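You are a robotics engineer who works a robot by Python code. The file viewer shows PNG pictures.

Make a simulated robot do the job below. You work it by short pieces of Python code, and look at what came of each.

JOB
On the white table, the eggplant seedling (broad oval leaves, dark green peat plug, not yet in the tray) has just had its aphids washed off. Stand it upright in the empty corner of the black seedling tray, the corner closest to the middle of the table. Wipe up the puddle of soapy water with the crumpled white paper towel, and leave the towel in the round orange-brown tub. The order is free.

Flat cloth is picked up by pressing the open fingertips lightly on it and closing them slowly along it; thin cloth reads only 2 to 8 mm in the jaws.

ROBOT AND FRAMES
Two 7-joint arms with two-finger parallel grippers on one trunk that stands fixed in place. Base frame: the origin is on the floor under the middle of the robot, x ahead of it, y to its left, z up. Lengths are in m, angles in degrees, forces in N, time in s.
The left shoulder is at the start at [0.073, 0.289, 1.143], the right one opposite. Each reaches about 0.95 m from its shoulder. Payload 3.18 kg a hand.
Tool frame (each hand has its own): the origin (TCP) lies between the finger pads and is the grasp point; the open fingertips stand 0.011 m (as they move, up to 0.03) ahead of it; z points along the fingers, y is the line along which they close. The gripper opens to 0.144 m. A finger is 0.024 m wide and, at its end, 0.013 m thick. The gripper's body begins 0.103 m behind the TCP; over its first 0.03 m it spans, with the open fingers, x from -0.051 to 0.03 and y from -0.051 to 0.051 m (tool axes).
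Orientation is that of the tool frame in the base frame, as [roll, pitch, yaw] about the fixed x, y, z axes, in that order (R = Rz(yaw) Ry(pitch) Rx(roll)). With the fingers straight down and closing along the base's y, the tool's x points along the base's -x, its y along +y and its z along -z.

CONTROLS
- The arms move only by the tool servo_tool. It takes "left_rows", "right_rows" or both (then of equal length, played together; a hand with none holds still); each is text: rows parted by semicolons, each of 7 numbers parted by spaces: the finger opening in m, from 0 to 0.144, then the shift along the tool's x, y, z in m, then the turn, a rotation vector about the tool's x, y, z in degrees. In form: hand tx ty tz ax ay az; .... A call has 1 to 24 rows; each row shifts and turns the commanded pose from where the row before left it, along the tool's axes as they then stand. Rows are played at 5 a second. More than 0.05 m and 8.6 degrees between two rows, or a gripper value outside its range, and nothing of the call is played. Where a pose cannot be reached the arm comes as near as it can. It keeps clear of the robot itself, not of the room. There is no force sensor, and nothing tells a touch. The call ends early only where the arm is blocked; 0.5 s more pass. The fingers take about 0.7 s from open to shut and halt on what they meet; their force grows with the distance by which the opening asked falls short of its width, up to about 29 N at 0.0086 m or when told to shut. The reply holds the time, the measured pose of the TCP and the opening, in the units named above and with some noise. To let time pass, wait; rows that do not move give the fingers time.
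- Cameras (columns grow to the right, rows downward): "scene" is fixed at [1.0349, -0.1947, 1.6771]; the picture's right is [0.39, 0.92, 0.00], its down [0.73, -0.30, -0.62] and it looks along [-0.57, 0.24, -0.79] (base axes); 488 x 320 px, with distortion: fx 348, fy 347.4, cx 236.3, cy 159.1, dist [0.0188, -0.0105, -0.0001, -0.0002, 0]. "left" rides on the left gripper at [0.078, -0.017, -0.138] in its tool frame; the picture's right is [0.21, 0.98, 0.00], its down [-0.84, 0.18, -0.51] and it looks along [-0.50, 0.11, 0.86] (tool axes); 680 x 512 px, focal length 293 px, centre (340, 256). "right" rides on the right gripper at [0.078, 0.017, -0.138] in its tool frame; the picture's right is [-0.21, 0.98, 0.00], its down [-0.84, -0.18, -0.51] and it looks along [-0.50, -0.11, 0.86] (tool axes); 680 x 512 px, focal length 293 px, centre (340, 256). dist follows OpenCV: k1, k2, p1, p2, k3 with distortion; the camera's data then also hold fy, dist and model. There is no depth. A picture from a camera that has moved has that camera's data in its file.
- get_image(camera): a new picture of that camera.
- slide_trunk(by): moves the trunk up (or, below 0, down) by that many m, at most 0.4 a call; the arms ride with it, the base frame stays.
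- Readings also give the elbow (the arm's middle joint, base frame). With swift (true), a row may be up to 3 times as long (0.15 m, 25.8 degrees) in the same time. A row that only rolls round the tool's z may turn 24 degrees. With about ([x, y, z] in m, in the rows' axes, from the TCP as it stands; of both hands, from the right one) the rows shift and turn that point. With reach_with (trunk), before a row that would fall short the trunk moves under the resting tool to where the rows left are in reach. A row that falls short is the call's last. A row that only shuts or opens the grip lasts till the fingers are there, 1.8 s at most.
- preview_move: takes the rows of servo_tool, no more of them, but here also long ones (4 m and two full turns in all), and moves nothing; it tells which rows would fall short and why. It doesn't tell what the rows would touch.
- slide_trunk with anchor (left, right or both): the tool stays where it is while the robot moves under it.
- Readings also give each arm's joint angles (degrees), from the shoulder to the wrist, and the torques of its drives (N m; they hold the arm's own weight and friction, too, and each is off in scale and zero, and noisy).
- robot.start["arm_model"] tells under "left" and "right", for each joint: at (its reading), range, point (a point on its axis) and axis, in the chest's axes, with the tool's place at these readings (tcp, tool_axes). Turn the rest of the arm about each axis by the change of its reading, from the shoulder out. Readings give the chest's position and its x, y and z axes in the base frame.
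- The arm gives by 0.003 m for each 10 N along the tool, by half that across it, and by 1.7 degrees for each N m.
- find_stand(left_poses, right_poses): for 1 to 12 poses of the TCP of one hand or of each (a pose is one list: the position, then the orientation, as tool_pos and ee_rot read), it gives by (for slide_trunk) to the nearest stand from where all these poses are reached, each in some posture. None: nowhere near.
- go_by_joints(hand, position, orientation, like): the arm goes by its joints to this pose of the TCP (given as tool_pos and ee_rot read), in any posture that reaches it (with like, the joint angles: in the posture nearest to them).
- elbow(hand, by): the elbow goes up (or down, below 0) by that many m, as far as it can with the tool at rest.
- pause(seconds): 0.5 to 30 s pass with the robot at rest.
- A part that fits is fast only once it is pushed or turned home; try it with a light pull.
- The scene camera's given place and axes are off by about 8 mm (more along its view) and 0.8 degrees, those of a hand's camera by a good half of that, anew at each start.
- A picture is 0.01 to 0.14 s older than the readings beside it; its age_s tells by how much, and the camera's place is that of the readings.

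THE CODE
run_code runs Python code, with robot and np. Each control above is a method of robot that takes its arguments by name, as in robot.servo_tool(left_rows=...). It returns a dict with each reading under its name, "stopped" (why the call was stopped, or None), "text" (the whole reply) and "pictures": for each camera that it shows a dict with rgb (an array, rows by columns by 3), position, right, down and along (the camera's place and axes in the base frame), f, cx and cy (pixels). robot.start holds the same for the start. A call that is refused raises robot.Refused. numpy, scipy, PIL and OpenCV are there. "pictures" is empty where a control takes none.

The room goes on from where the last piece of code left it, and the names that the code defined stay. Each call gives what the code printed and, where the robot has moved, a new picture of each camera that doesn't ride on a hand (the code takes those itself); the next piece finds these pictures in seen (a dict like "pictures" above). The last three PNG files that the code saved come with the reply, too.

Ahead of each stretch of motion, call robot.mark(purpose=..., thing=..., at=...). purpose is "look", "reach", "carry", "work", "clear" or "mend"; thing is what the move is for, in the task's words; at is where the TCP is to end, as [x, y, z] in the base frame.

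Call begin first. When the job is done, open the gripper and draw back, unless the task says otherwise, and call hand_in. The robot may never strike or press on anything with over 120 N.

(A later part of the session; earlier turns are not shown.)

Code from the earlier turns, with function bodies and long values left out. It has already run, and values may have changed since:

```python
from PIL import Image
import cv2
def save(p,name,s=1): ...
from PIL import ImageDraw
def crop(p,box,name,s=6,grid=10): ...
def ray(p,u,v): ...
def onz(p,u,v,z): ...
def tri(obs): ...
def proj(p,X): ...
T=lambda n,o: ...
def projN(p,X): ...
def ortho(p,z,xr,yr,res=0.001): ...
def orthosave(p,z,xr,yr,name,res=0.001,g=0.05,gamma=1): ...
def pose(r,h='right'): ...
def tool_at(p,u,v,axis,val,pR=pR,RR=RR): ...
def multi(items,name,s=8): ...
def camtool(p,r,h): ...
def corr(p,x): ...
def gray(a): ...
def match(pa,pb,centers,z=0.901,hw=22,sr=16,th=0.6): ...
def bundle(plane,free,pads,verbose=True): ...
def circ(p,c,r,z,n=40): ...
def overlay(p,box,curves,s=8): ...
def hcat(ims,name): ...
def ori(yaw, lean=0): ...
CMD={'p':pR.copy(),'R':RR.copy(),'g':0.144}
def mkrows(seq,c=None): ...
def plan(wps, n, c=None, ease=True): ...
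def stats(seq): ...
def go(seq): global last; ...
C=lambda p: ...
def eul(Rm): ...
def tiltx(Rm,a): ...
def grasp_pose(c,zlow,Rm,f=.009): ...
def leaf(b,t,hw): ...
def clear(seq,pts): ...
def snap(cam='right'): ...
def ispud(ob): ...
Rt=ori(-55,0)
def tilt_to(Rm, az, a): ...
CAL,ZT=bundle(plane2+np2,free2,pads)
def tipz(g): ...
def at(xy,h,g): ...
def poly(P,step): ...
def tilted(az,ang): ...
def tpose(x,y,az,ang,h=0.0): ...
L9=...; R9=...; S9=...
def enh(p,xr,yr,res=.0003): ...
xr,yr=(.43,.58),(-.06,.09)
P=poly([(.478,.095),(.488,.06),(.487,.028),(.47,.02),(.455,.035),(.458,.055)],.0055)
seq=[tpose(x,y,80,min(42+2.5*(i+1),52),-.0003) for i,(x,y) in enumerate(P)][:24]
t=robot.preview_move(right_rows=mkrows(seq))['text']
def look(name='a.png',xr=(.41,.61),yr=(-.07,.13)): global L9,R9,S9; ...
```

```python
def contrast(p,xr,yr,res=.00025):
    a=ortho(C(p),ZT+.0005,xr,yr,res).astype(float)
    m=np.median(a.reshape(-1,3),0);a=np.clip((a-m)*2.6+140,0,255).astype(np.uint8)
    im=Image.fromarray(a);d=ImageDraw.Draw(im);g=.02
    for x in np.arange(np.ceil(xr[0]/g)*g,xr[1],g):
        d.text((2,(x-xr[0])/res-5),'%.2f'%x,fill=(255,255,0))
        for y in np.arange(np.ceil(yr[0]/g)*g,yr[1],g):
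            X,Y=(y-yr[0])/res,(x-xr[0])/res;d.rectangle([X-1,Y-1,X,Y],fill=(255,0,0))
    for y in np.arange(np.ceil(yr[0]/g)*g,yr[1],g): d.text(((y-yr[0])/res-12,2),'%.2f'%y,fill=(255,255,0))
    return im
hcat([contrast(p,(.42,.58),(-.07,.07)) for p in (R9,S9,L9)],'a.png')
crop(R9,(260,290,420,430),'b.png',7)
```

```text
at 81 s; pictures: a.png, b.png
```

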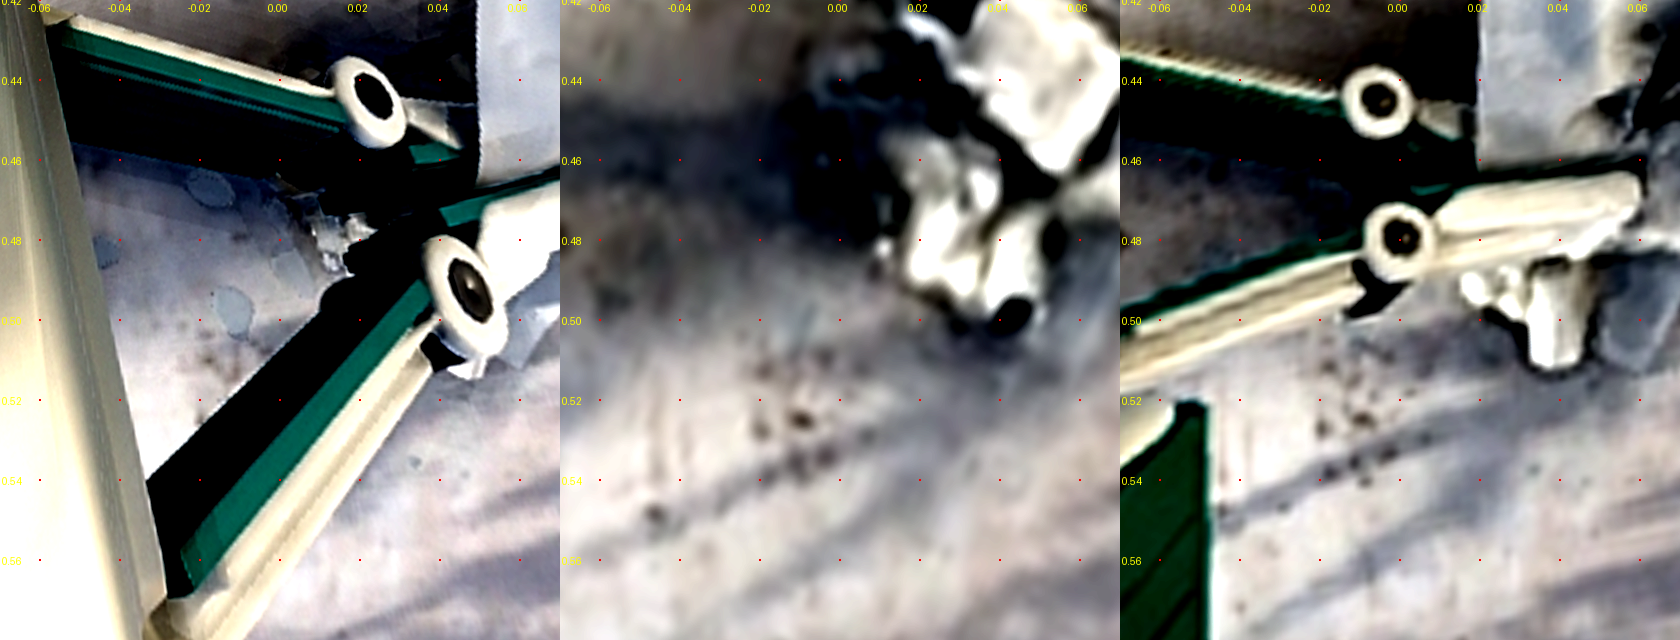

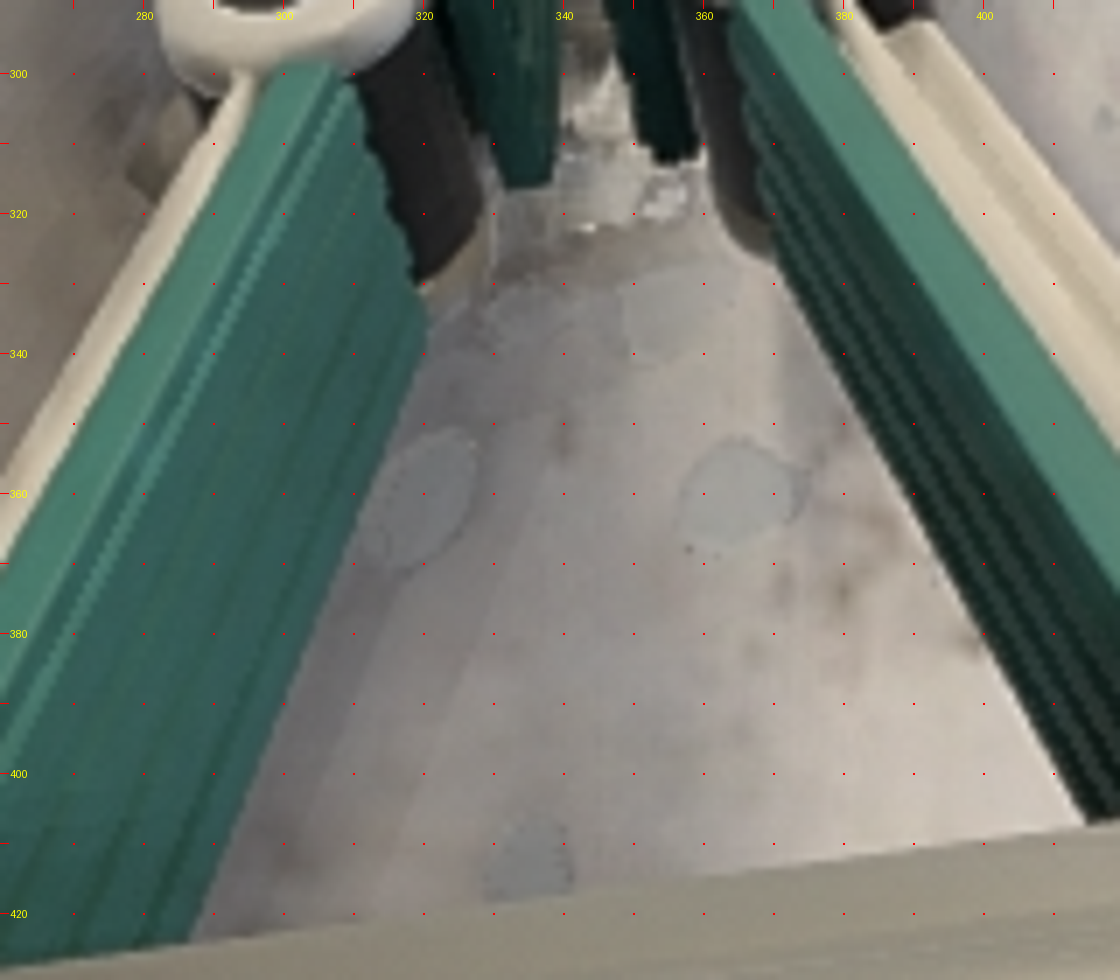

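```python
P=poly([(.458,.055),(.470,.028),(.470,.005),(.460,-.014),(.448,-.004),(.446,.016)],.0043)
seq=[tpose(x,y,min(80+5*(i+1),112),52,-.0003) for i,(x,y) in enumerate(P)][:24];print(len(P),stats(seq))
t=robot.preview_move(right_rows=mkrows(seq))['text'];print(t)
Q=seq[-1][1];print('body low',min((seq[-1][0]+Q@np.array([x,y,-.103]))[2] for x in(-.051,.03) for y in(-.051,.051))-ZT)
if 'every row is in reach' in t:
    robot.mark(purpose='work',thing='puddle of soapy water',at=[float(a) for a in seq[-1][0]])
    go(seq);look();crop(S9,(180,130,270,200),'c.png',12);save(R9,'r.png',2)
```

```text
26 (np.float64(0.0059), np.float64(4.38))
every row is in reach
body low 0.043224092882323095
stopped None t 85.8 pos [ 0.4534 -0.0122  0.9305] err mm [-0.9  0.9  1.1] rot err [-0.04  0.11 -0.13] gap 0.0026
 joints [72.9, 36.8, -69.8, 106.6, -88.6, 77.2, -86.9] torq [13.57, 1.47, 11.47, 3.34, 0.49, -0.08, -0.08]
at 86 s; pictures: scene, a.png, c.png, r.png
```

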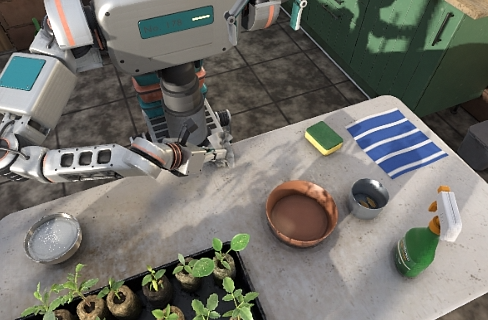

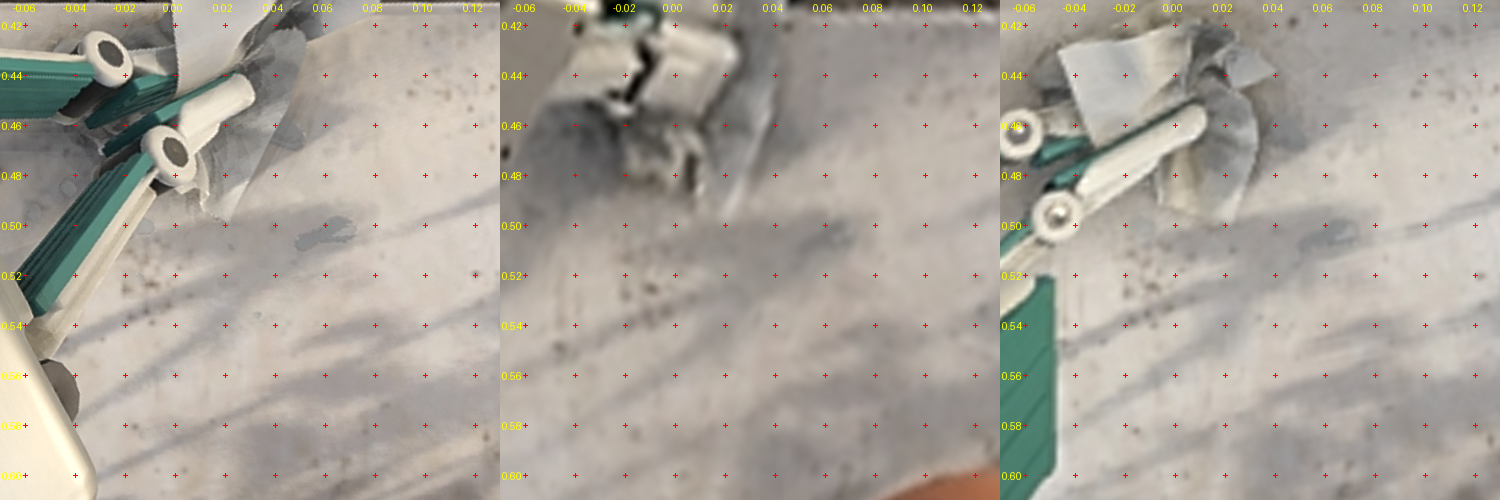

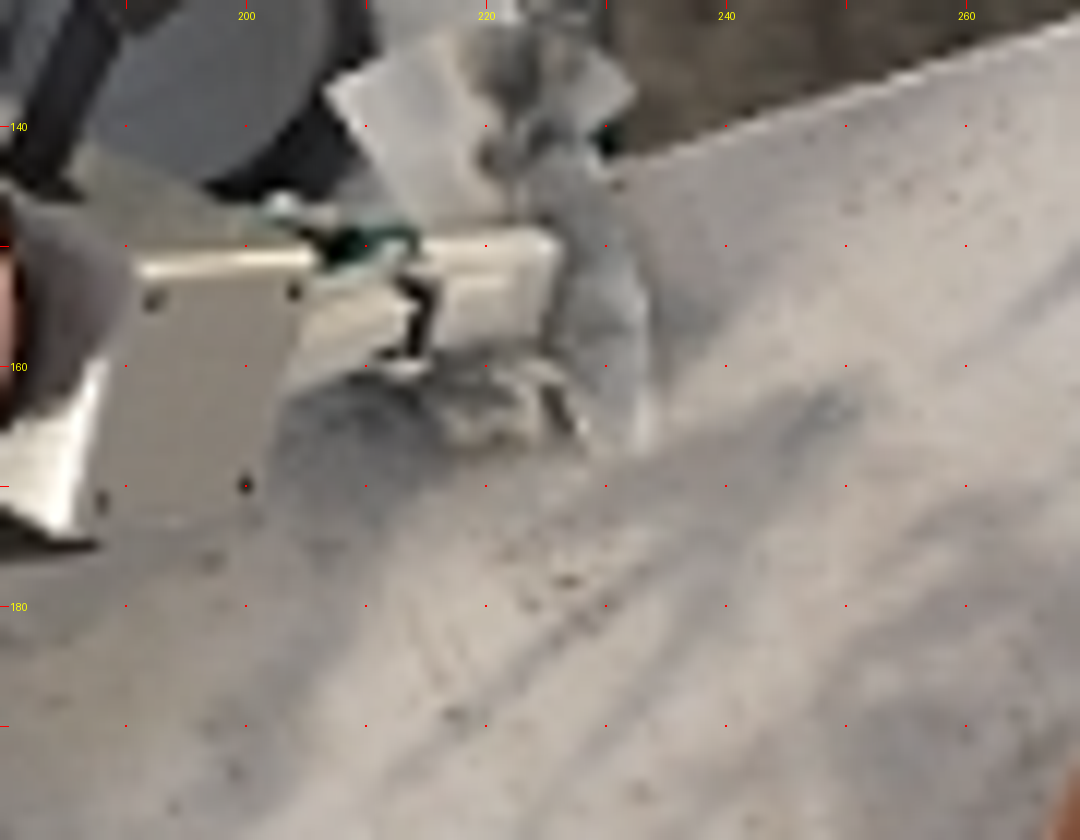

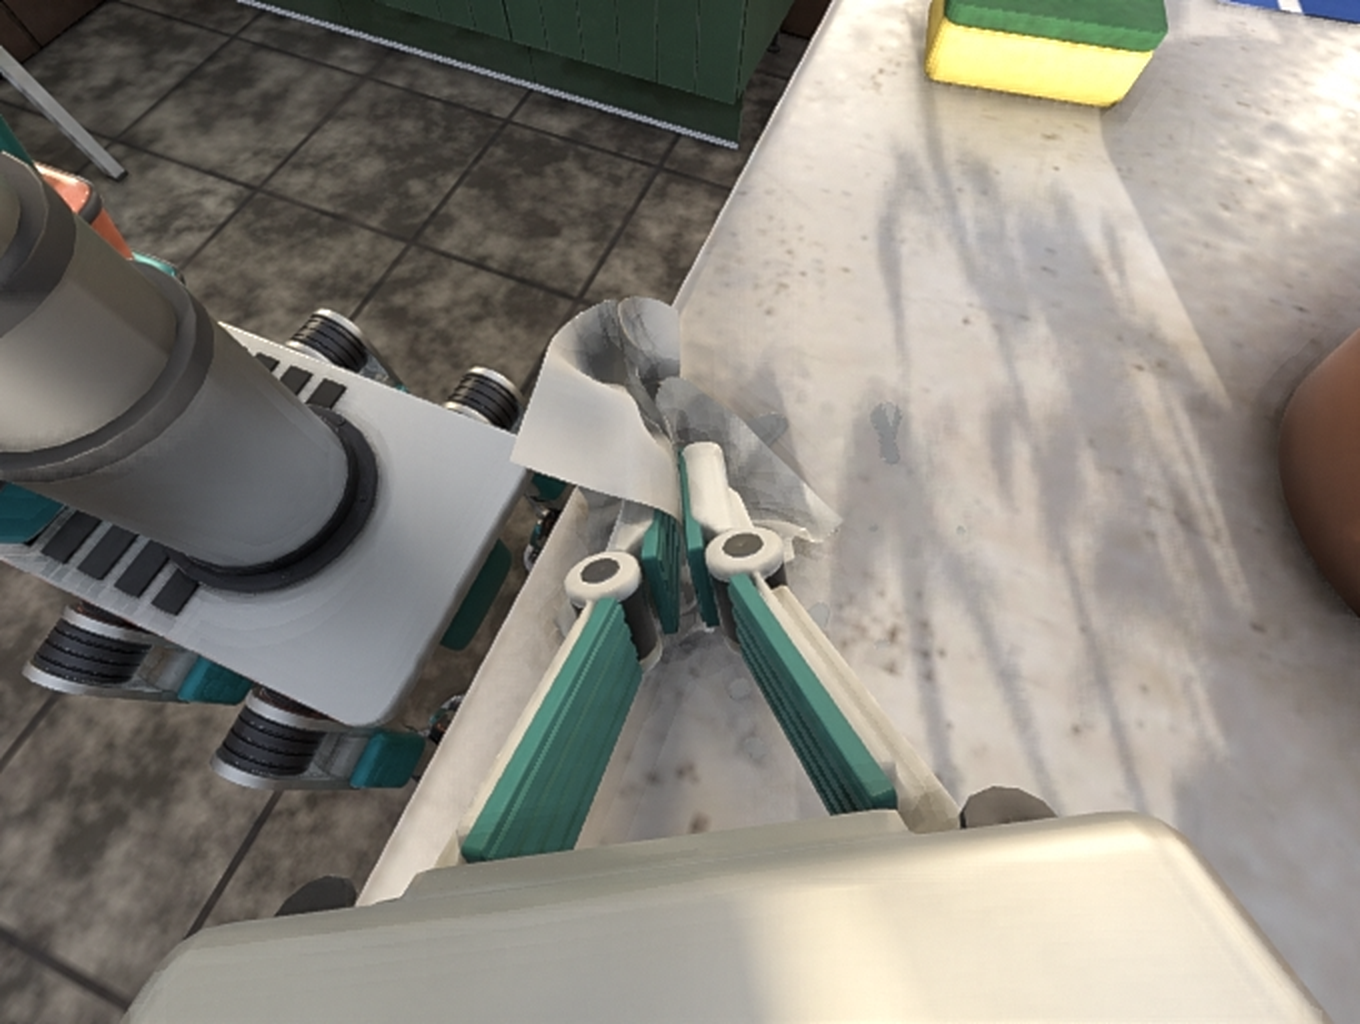

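```python
xr,yr=(.41,.58),(-.09,.14)
a=contrast(R9,xr,yr,.00022);a.save('a.png')
b=contrast(L9,xr,yr,.00022);b.save('b.png')
crop(R9,(330,180,500,400),'c.png',5)
```

```text
at 86 s; pictures: a.png, b.png, c.png
```

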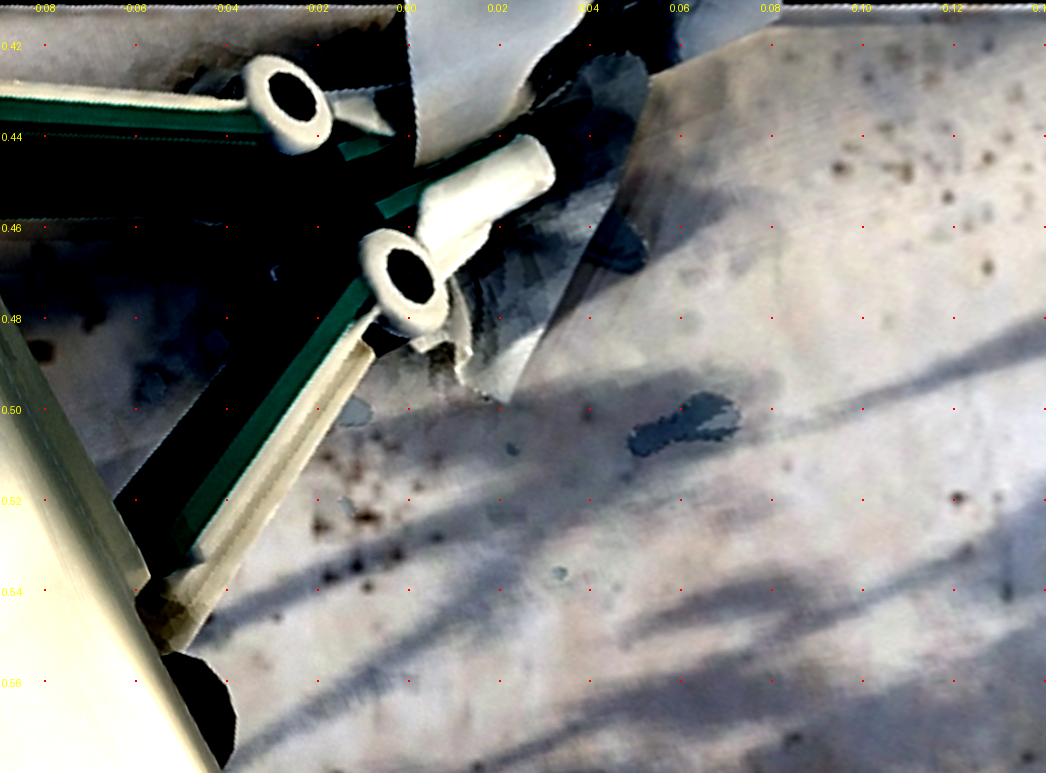

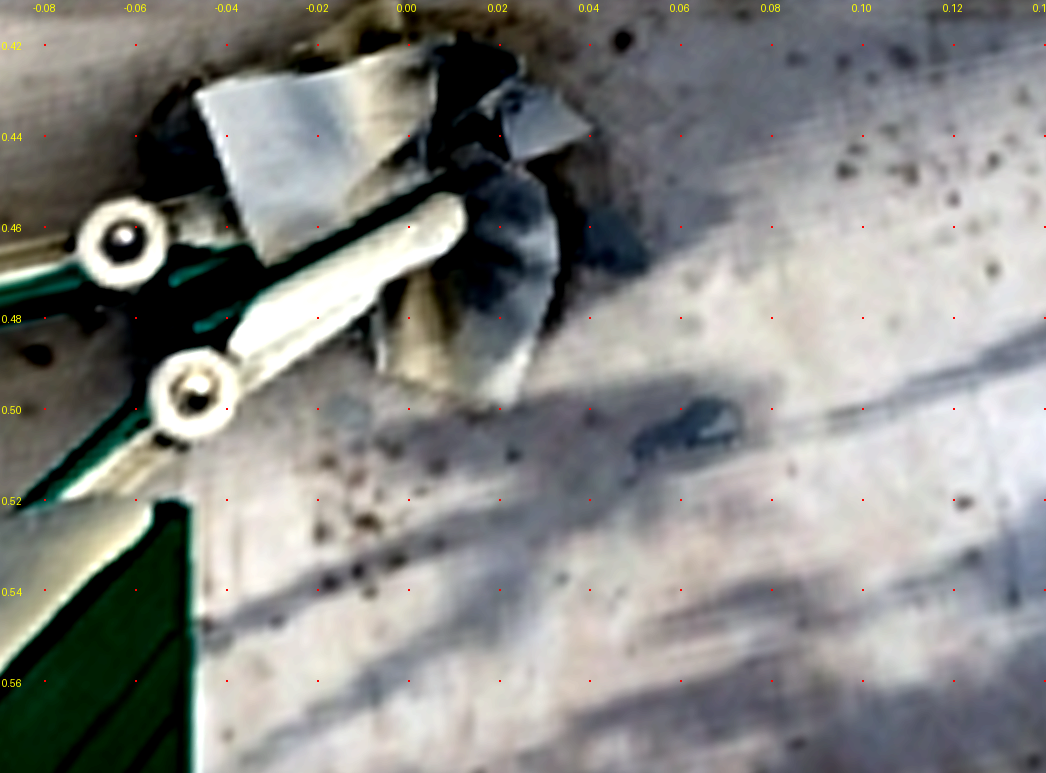

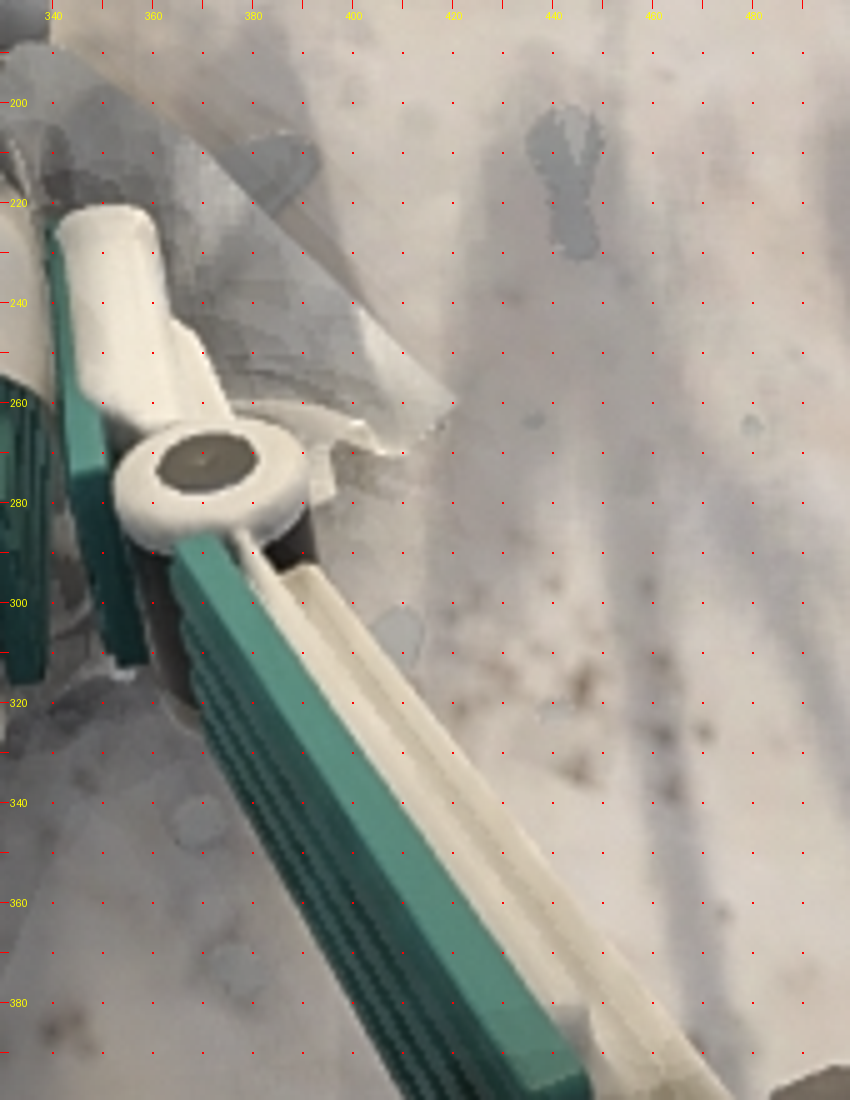

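```python
P=poly([(.446,.009),(.465,-.02),(.486,-.046)],.009);n=len(P)
seq=[tpose(x,y,112,52*(1-(i+1)/n),.0008) for i,(x,y) in enumerate(P)]
P=poly([(.486,-.046),(.494,-.052),(.499,-.04),(.501,-.014),(.494,-.004)],.0036)
seq+=[tpose(x,y,0,0,.0003) for x,y in P];seq=seq[:24];print(n,len(P),stats(seq))
robot.mark(purpose='work',thing='puddle of soapy water',at=[.505,.065,.9285])
go(seq);Ra=snap()
P=poly([CMD['p'][:2],(.474,.005),(.463,.03),(.464,.048),(.48,.056)],.0042)
seq=[tpose(x,y,0,0,.0003) for x,y in P][:24];print(len(P))
go(seq);look(yr=(-.09,.11));save(R9,'r.png',2);save(Ra,'b.png',1.5)
```

```text
8 18 (np.float64(0.0064), np.float64(6.5))
stopped None t 90.9 pos [ 0.4989 -0.0088  0.9293] err mm [-0.2  0.6  0.7] rot err [-0.16 -0.11 -0.1 ] gap 0.0026
 joints [105.1, 12.7, -94.4, 96.9, -115.0, 104.9, -74.3] torq [14.38, 0.81, 11.85, -1.65, -0.06, 0.09, -0.05]
22
stopped None t 95.8 pos [0.4792 0.0577 0.9297] err mm [-0.8  1.7  1.1] rot err [-0.08 -0.06 -0.1 ] gap 0.0026
 joints [105.0, 2.8, -93.8, 90.9, -114.5, 104.8, -70.5] torq [14.41, 3.03, 11.63, -1.96, -0.15, 0.07, -0.16]
at 96 s; pictures: scene, a.png, r.png, b.png
```

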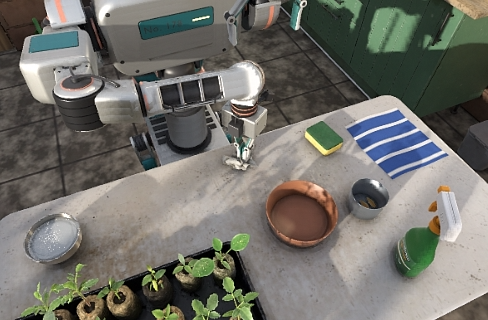

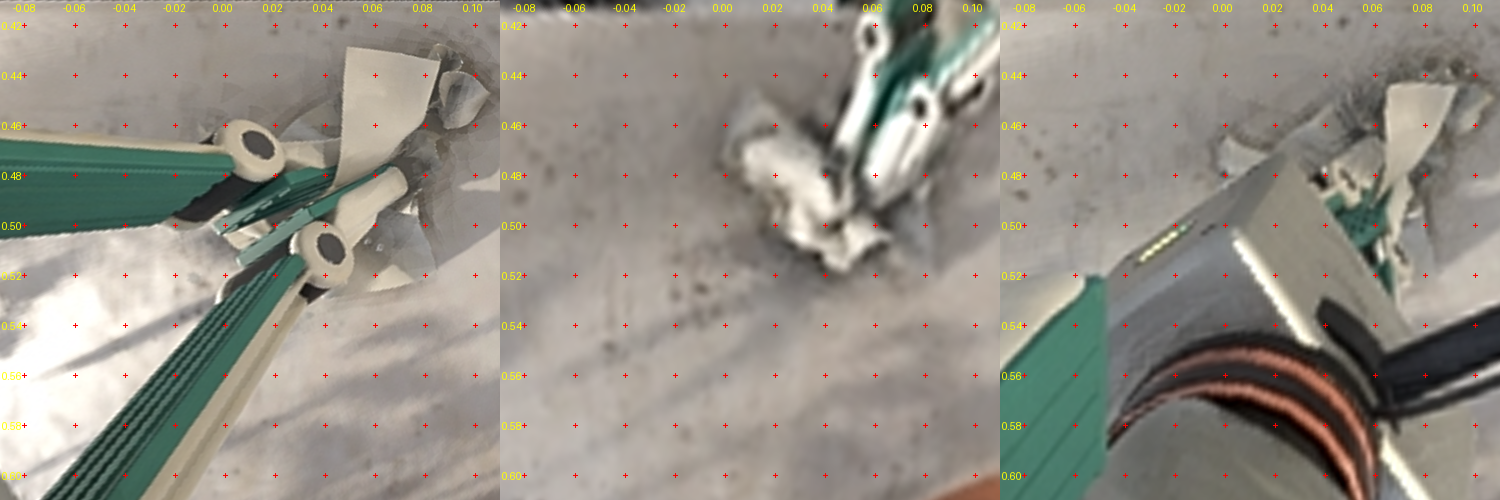

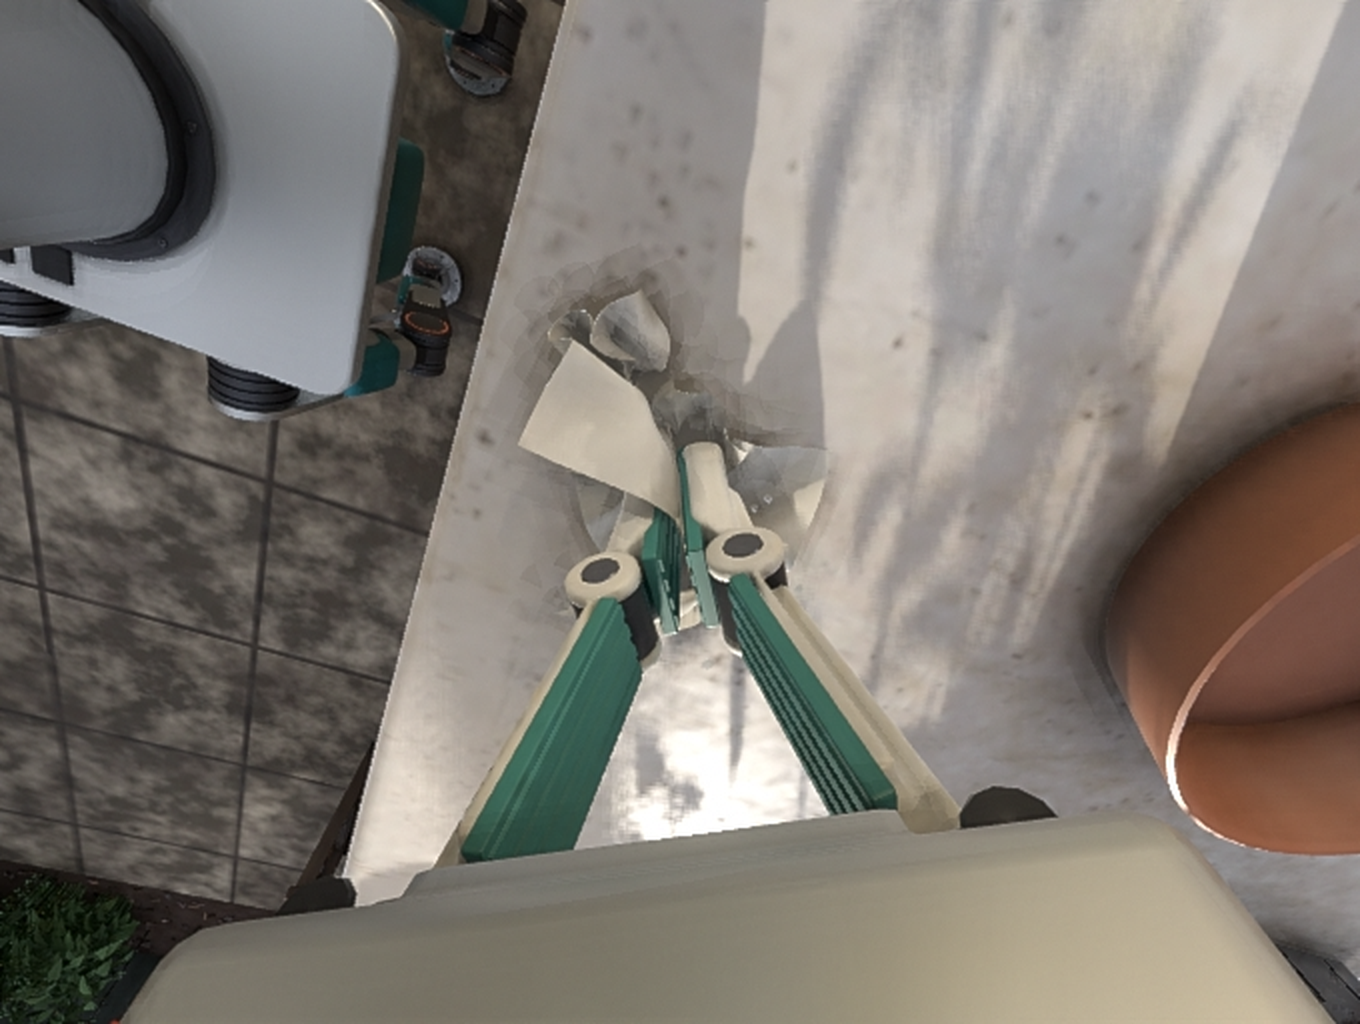

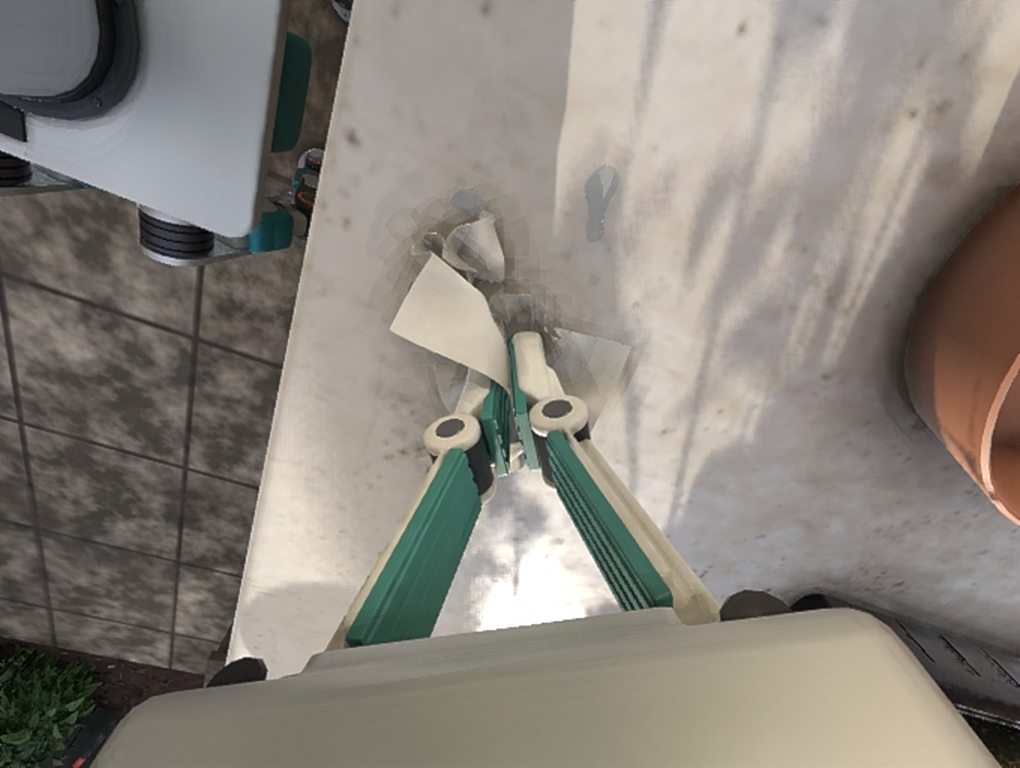

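```python
P=poly([CMD['p'][:2],(.494,.056),(.504,.061),(.508,.072)],.0028)
seq=[tpose(x,y,0,0,.0003) for x,y in P];print(len(P))
robot.mark(purpose='work',thing='puddle of soapy water',at=[float(a) for a in seq[-1][0]])
go(seq)
tub=np.array([.712,.116])
Rtub=tilt_to(Rt,33,25)
seq=plan([([.518,.076,.96],Rt,0),([.565,.088,1.01],tilt_to(Rt,33,8),0)],5);print(stats(seq))
robot.mark(purpose='carry',thing='crumpled white paper towel',at=[.70,.11,.97])
go(seq)
look();xr,yr=(.41,.60),(-.09,.14)
contrast(R9,xr,yr,.00022).save('a.png');contrast(L9,xr,yr,.00022).save('b.png');save(R9,'r.png',2)
```

```text
14
stopped None t 99.0 pos [0.5091 0.0727 0.9284] err mm [ 1.1  0.7 -0.2] rot err [-0.16 -0.11 -0.1 ] gap 0.0026
 joints [105.2, -0.4, -95.0, 82.6, -113.5, 104.5, -75.5] torq [14.28, 1.0, 10.59, -2.33, -0.04, 0.01, -0.13]
(np.float64(0.0269), np.float64(3.15))
stopped None t 100.4 pos [0.5672 0.089  1.0107] err mm [2.2 1.  0.7] rot err [-0.13  0.15  0.12] gap 0.0026
 joints [111.8, -1.8, -91.5, 73.4, -113.1, 104.9, -82.8] torq [15.27, 3.83, 10.69, -3.55, -0.24, -0.01, -0.12]
at 100 s; pictures: scene, a.png, b.png, r.png
```

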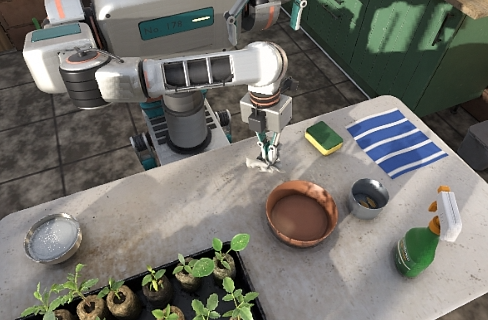

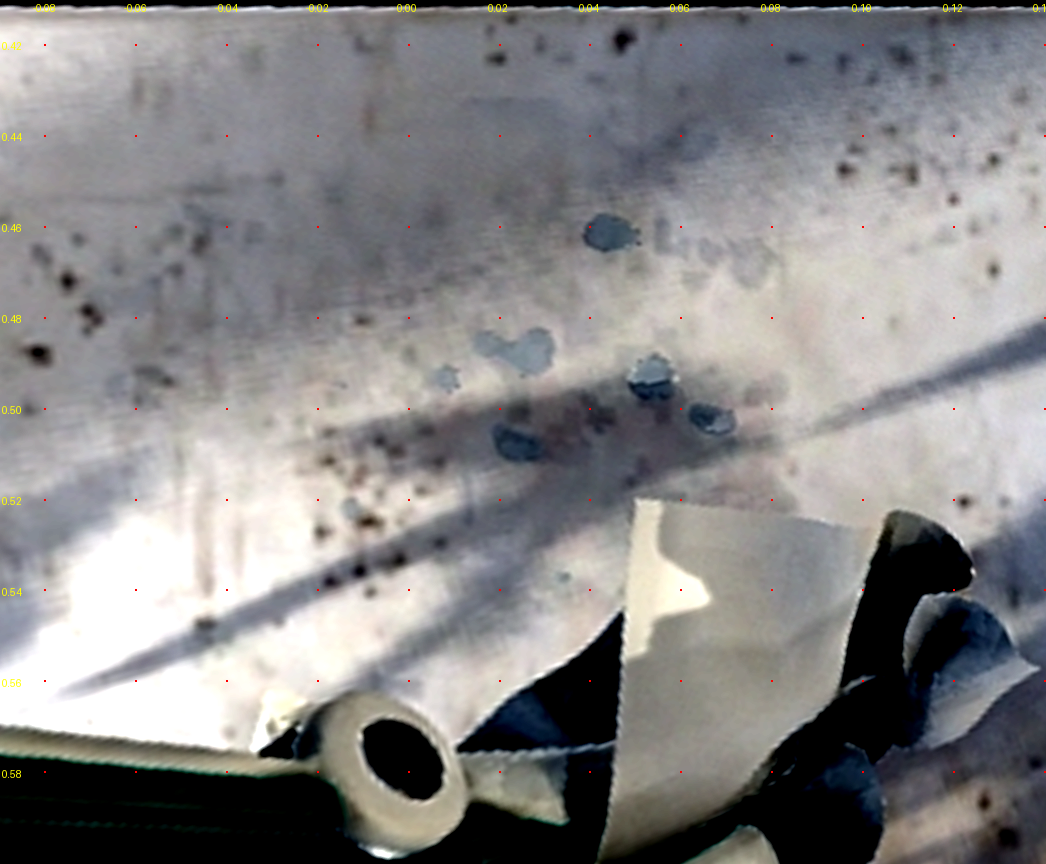

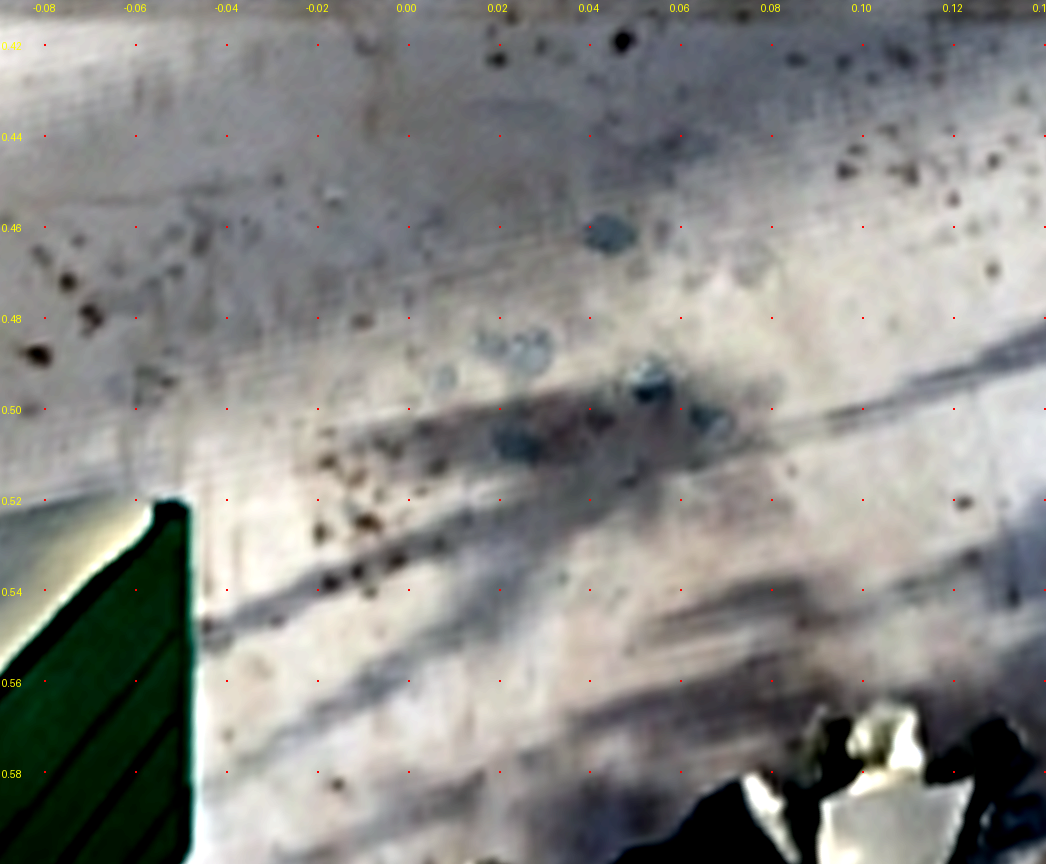

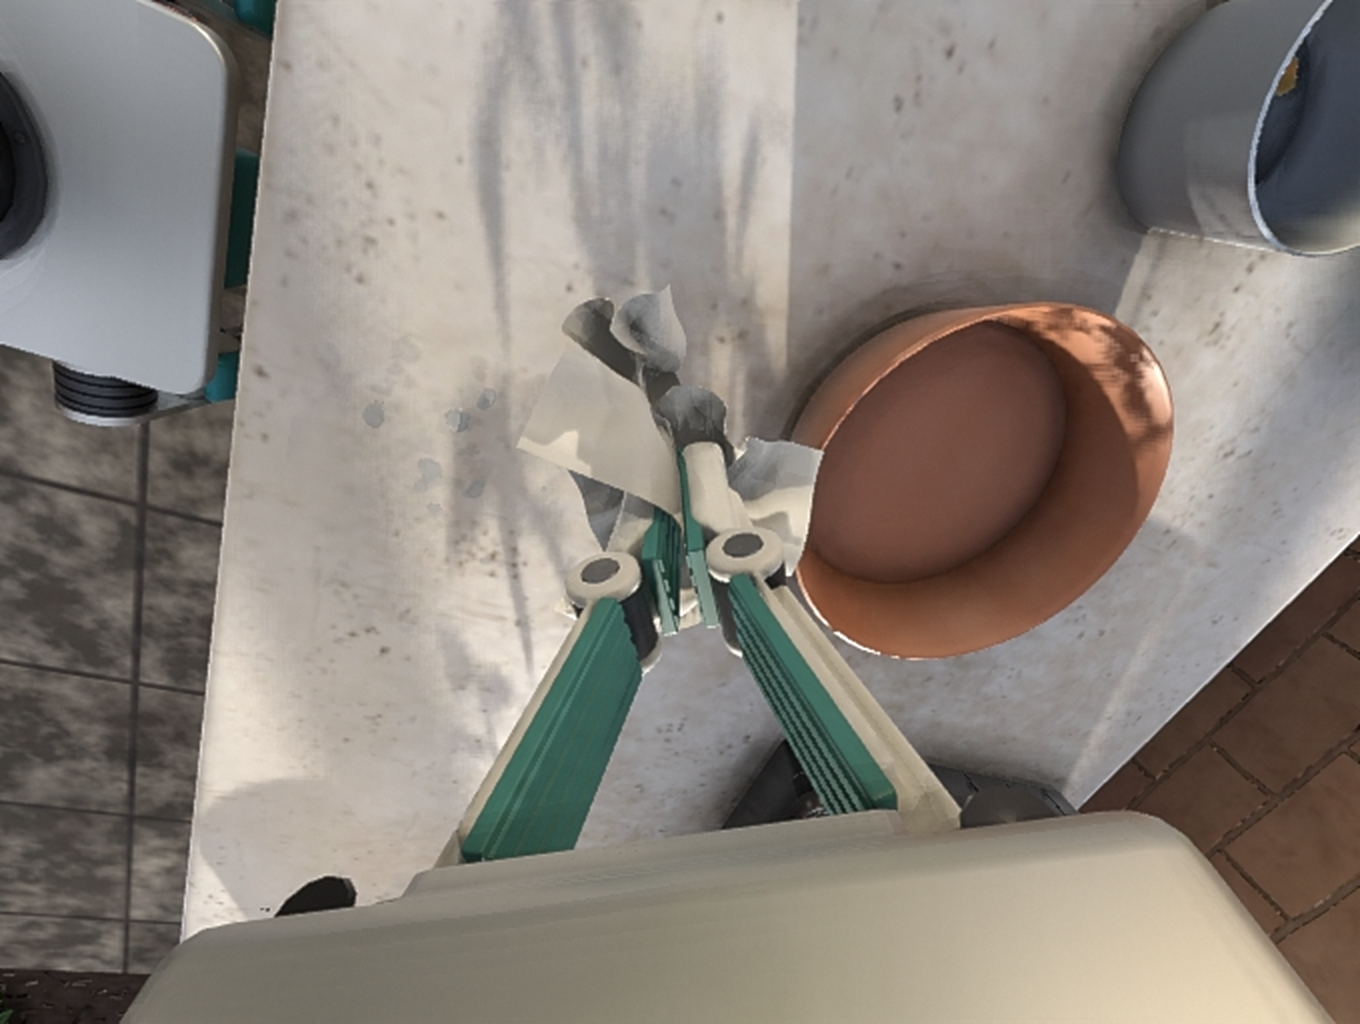

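```python
crop(S9,(230,135,295,185),'a.png',16)
crop(L9,(230,220,350,330),'b.png',8)
crop(R9,(160,130,430,330),'c.png',5,grid=20)
```

```text
at 100 s; pictures: a.png, b.png, c.png
```

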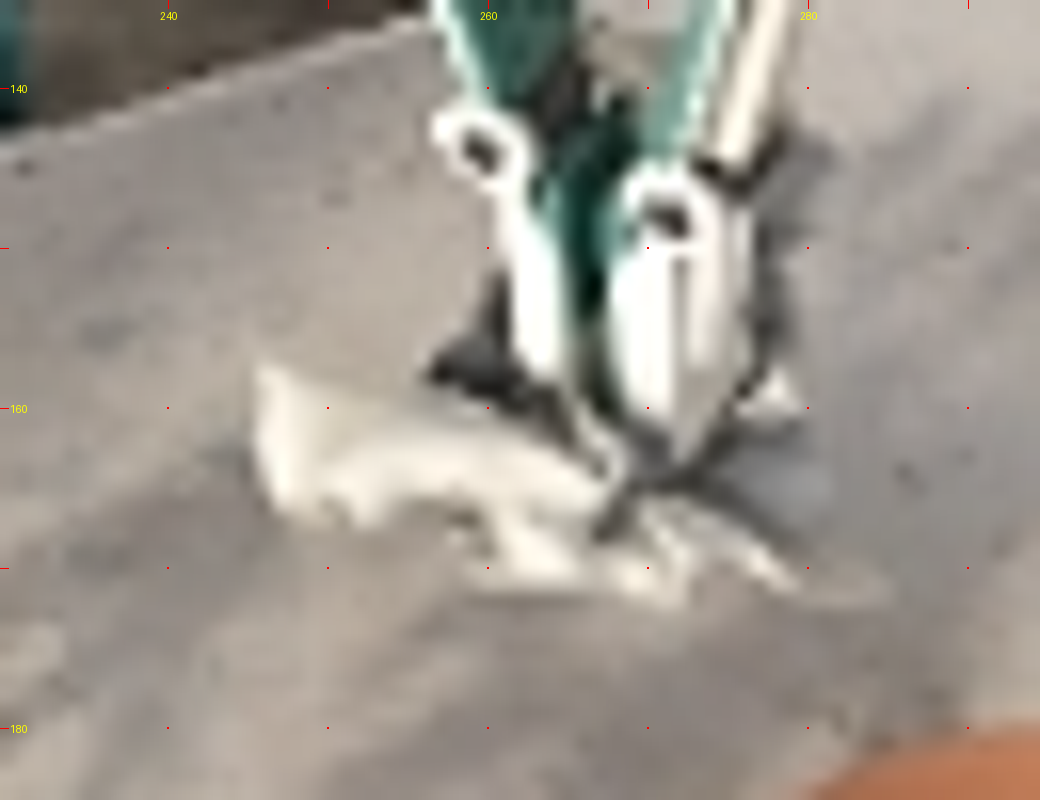

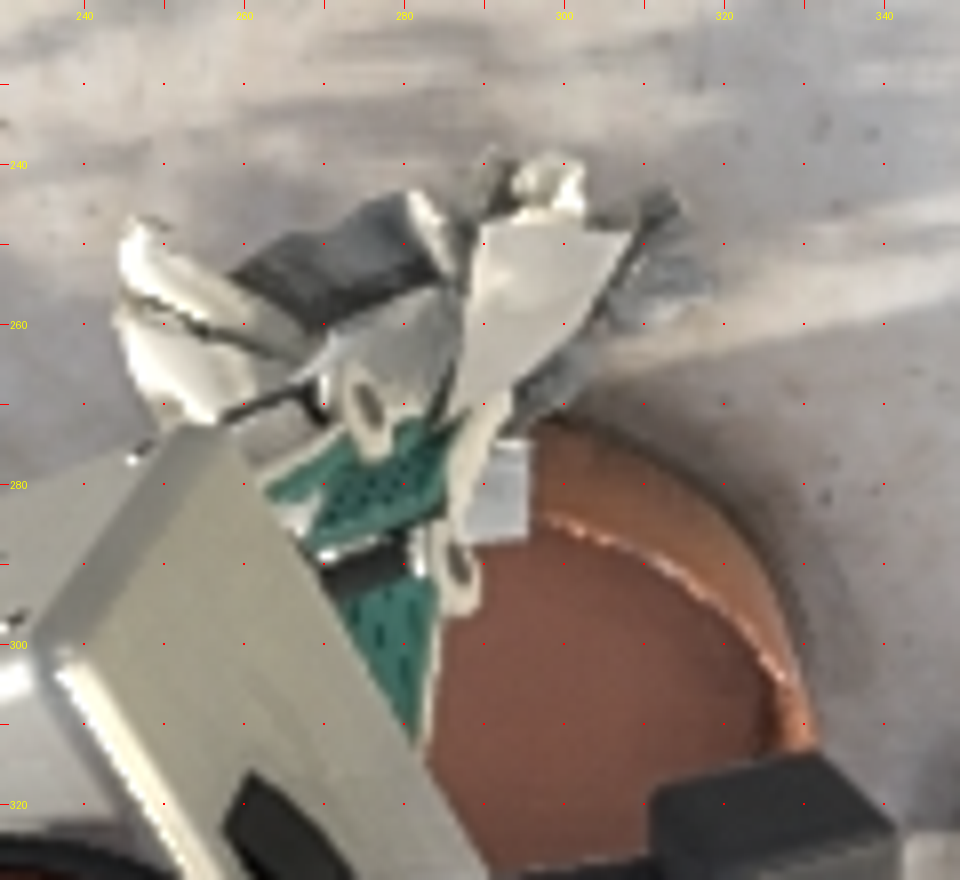

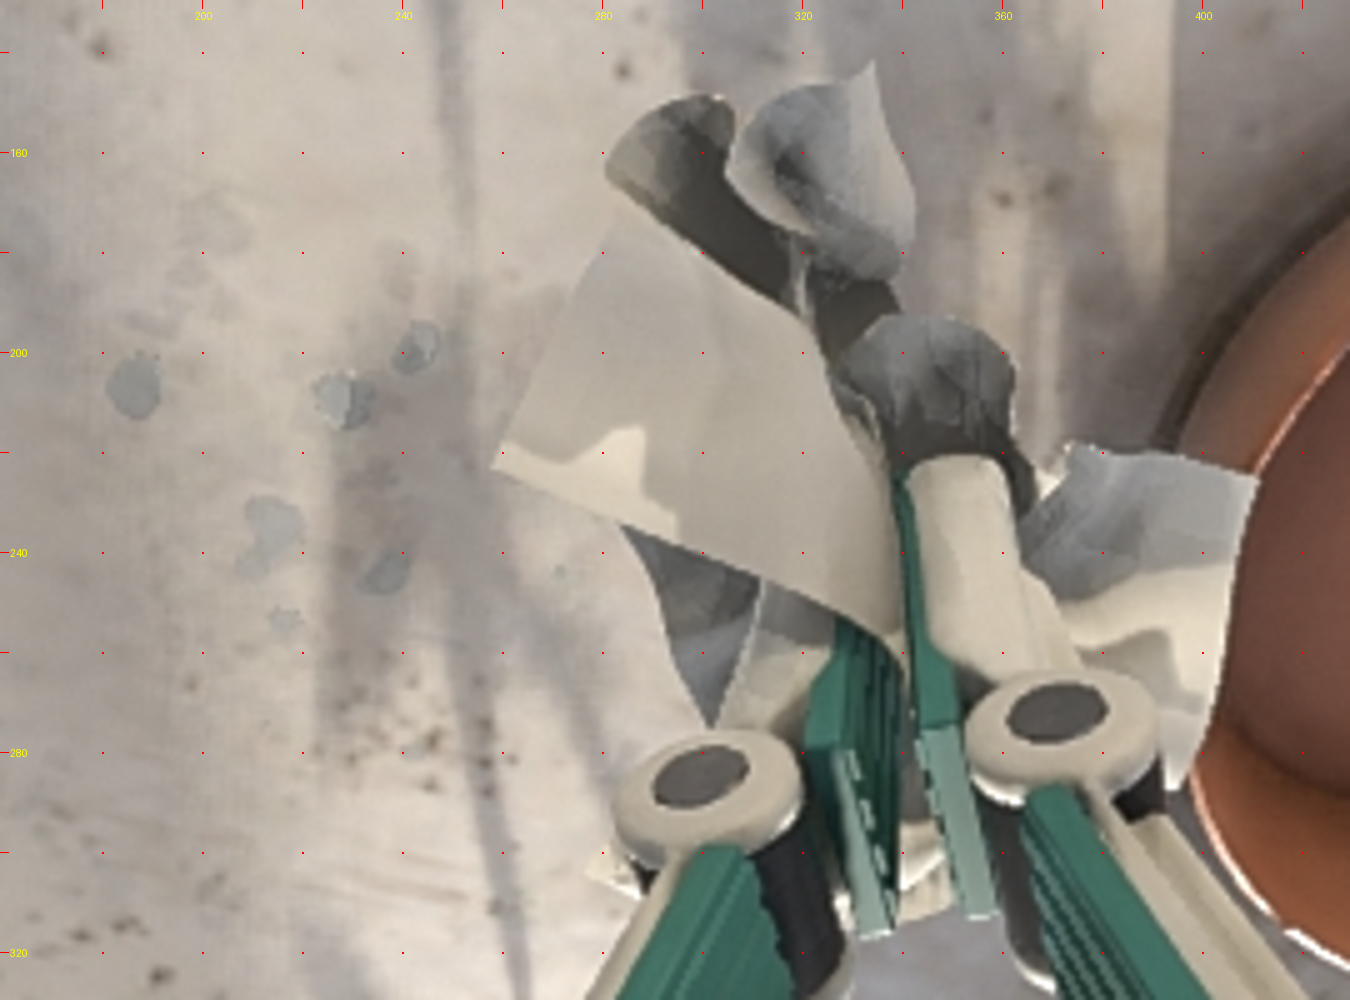

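```python
cx,cy=.489,.056
seq=plan([([.525,.078,.965],Rt,0),([cx+.013,cy+.004,.9295],Rt,0)],6)
for i in range(18):
    a=np.radians(-i*27);k=1 if i<12 else 1-(i-11)*.1
    seq.append(tpose(cx+.014*k*np.cos(a),cy+.014*k*np.sin(a),0,0,-.001))
print(stats(seq))
robot.mark(purpose='work',thing='puddle of soapy water',at=[float(a) for a in seq[-1][0]])
go(seq)
r=robot.pause(seconds=8)
seq=plan([(CMD['p']+[.002,.001,.012],Rt,0),([.51,.07,.975],Rt,0),([.565,.088,1.01],tilt_to(Rt,33,8),0)],7);print(stats(seq))
robot.mark(purpose='carry',thing='crumpled white paper towel',at=[.70,.11,.97])
go(seq)
look();xr,yr=(.41,.60),(-.09,.14)
contrast(R9,xr,yr,.00022).save('a.png');contrast(L9,xr,yr,.00022).save('b.png');save(R9,'r.png',2)
```

```text
(np.float64(0.0227), np.float64(2.95))
stopped None t 105.6 pos [0.489  0.0503 0.9292] err mm [ 0.9 -0.2  1.9] rot err [ 0.14 -0.02 -0.1 ] gap 0.0022
 joints [105.1, 3.9, -94.2, 90.4, -114.2, 104.5, -71.7] torq [13.17, 0.75, 11.06, -1.23, 0.16, 0.12, -0.07]
(np.float64(0.0222), np.float64(2.57))
stopped None t 115.9 pos [0.5652 0.0885 1.0119] err mm [0.2 0.5 1.9] rot err [-0.27  0.17  0.12] gap 0.0026
 joints [111.6, -1.8, -91.3, 73.7, -113.4, 105.2, -82.5] torq [14.82, 4.89, 10.65, -2.79, -0.18, 0.08, -0.05]
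at 117 s; pictures: scene, a.png, b.png, r.png
```

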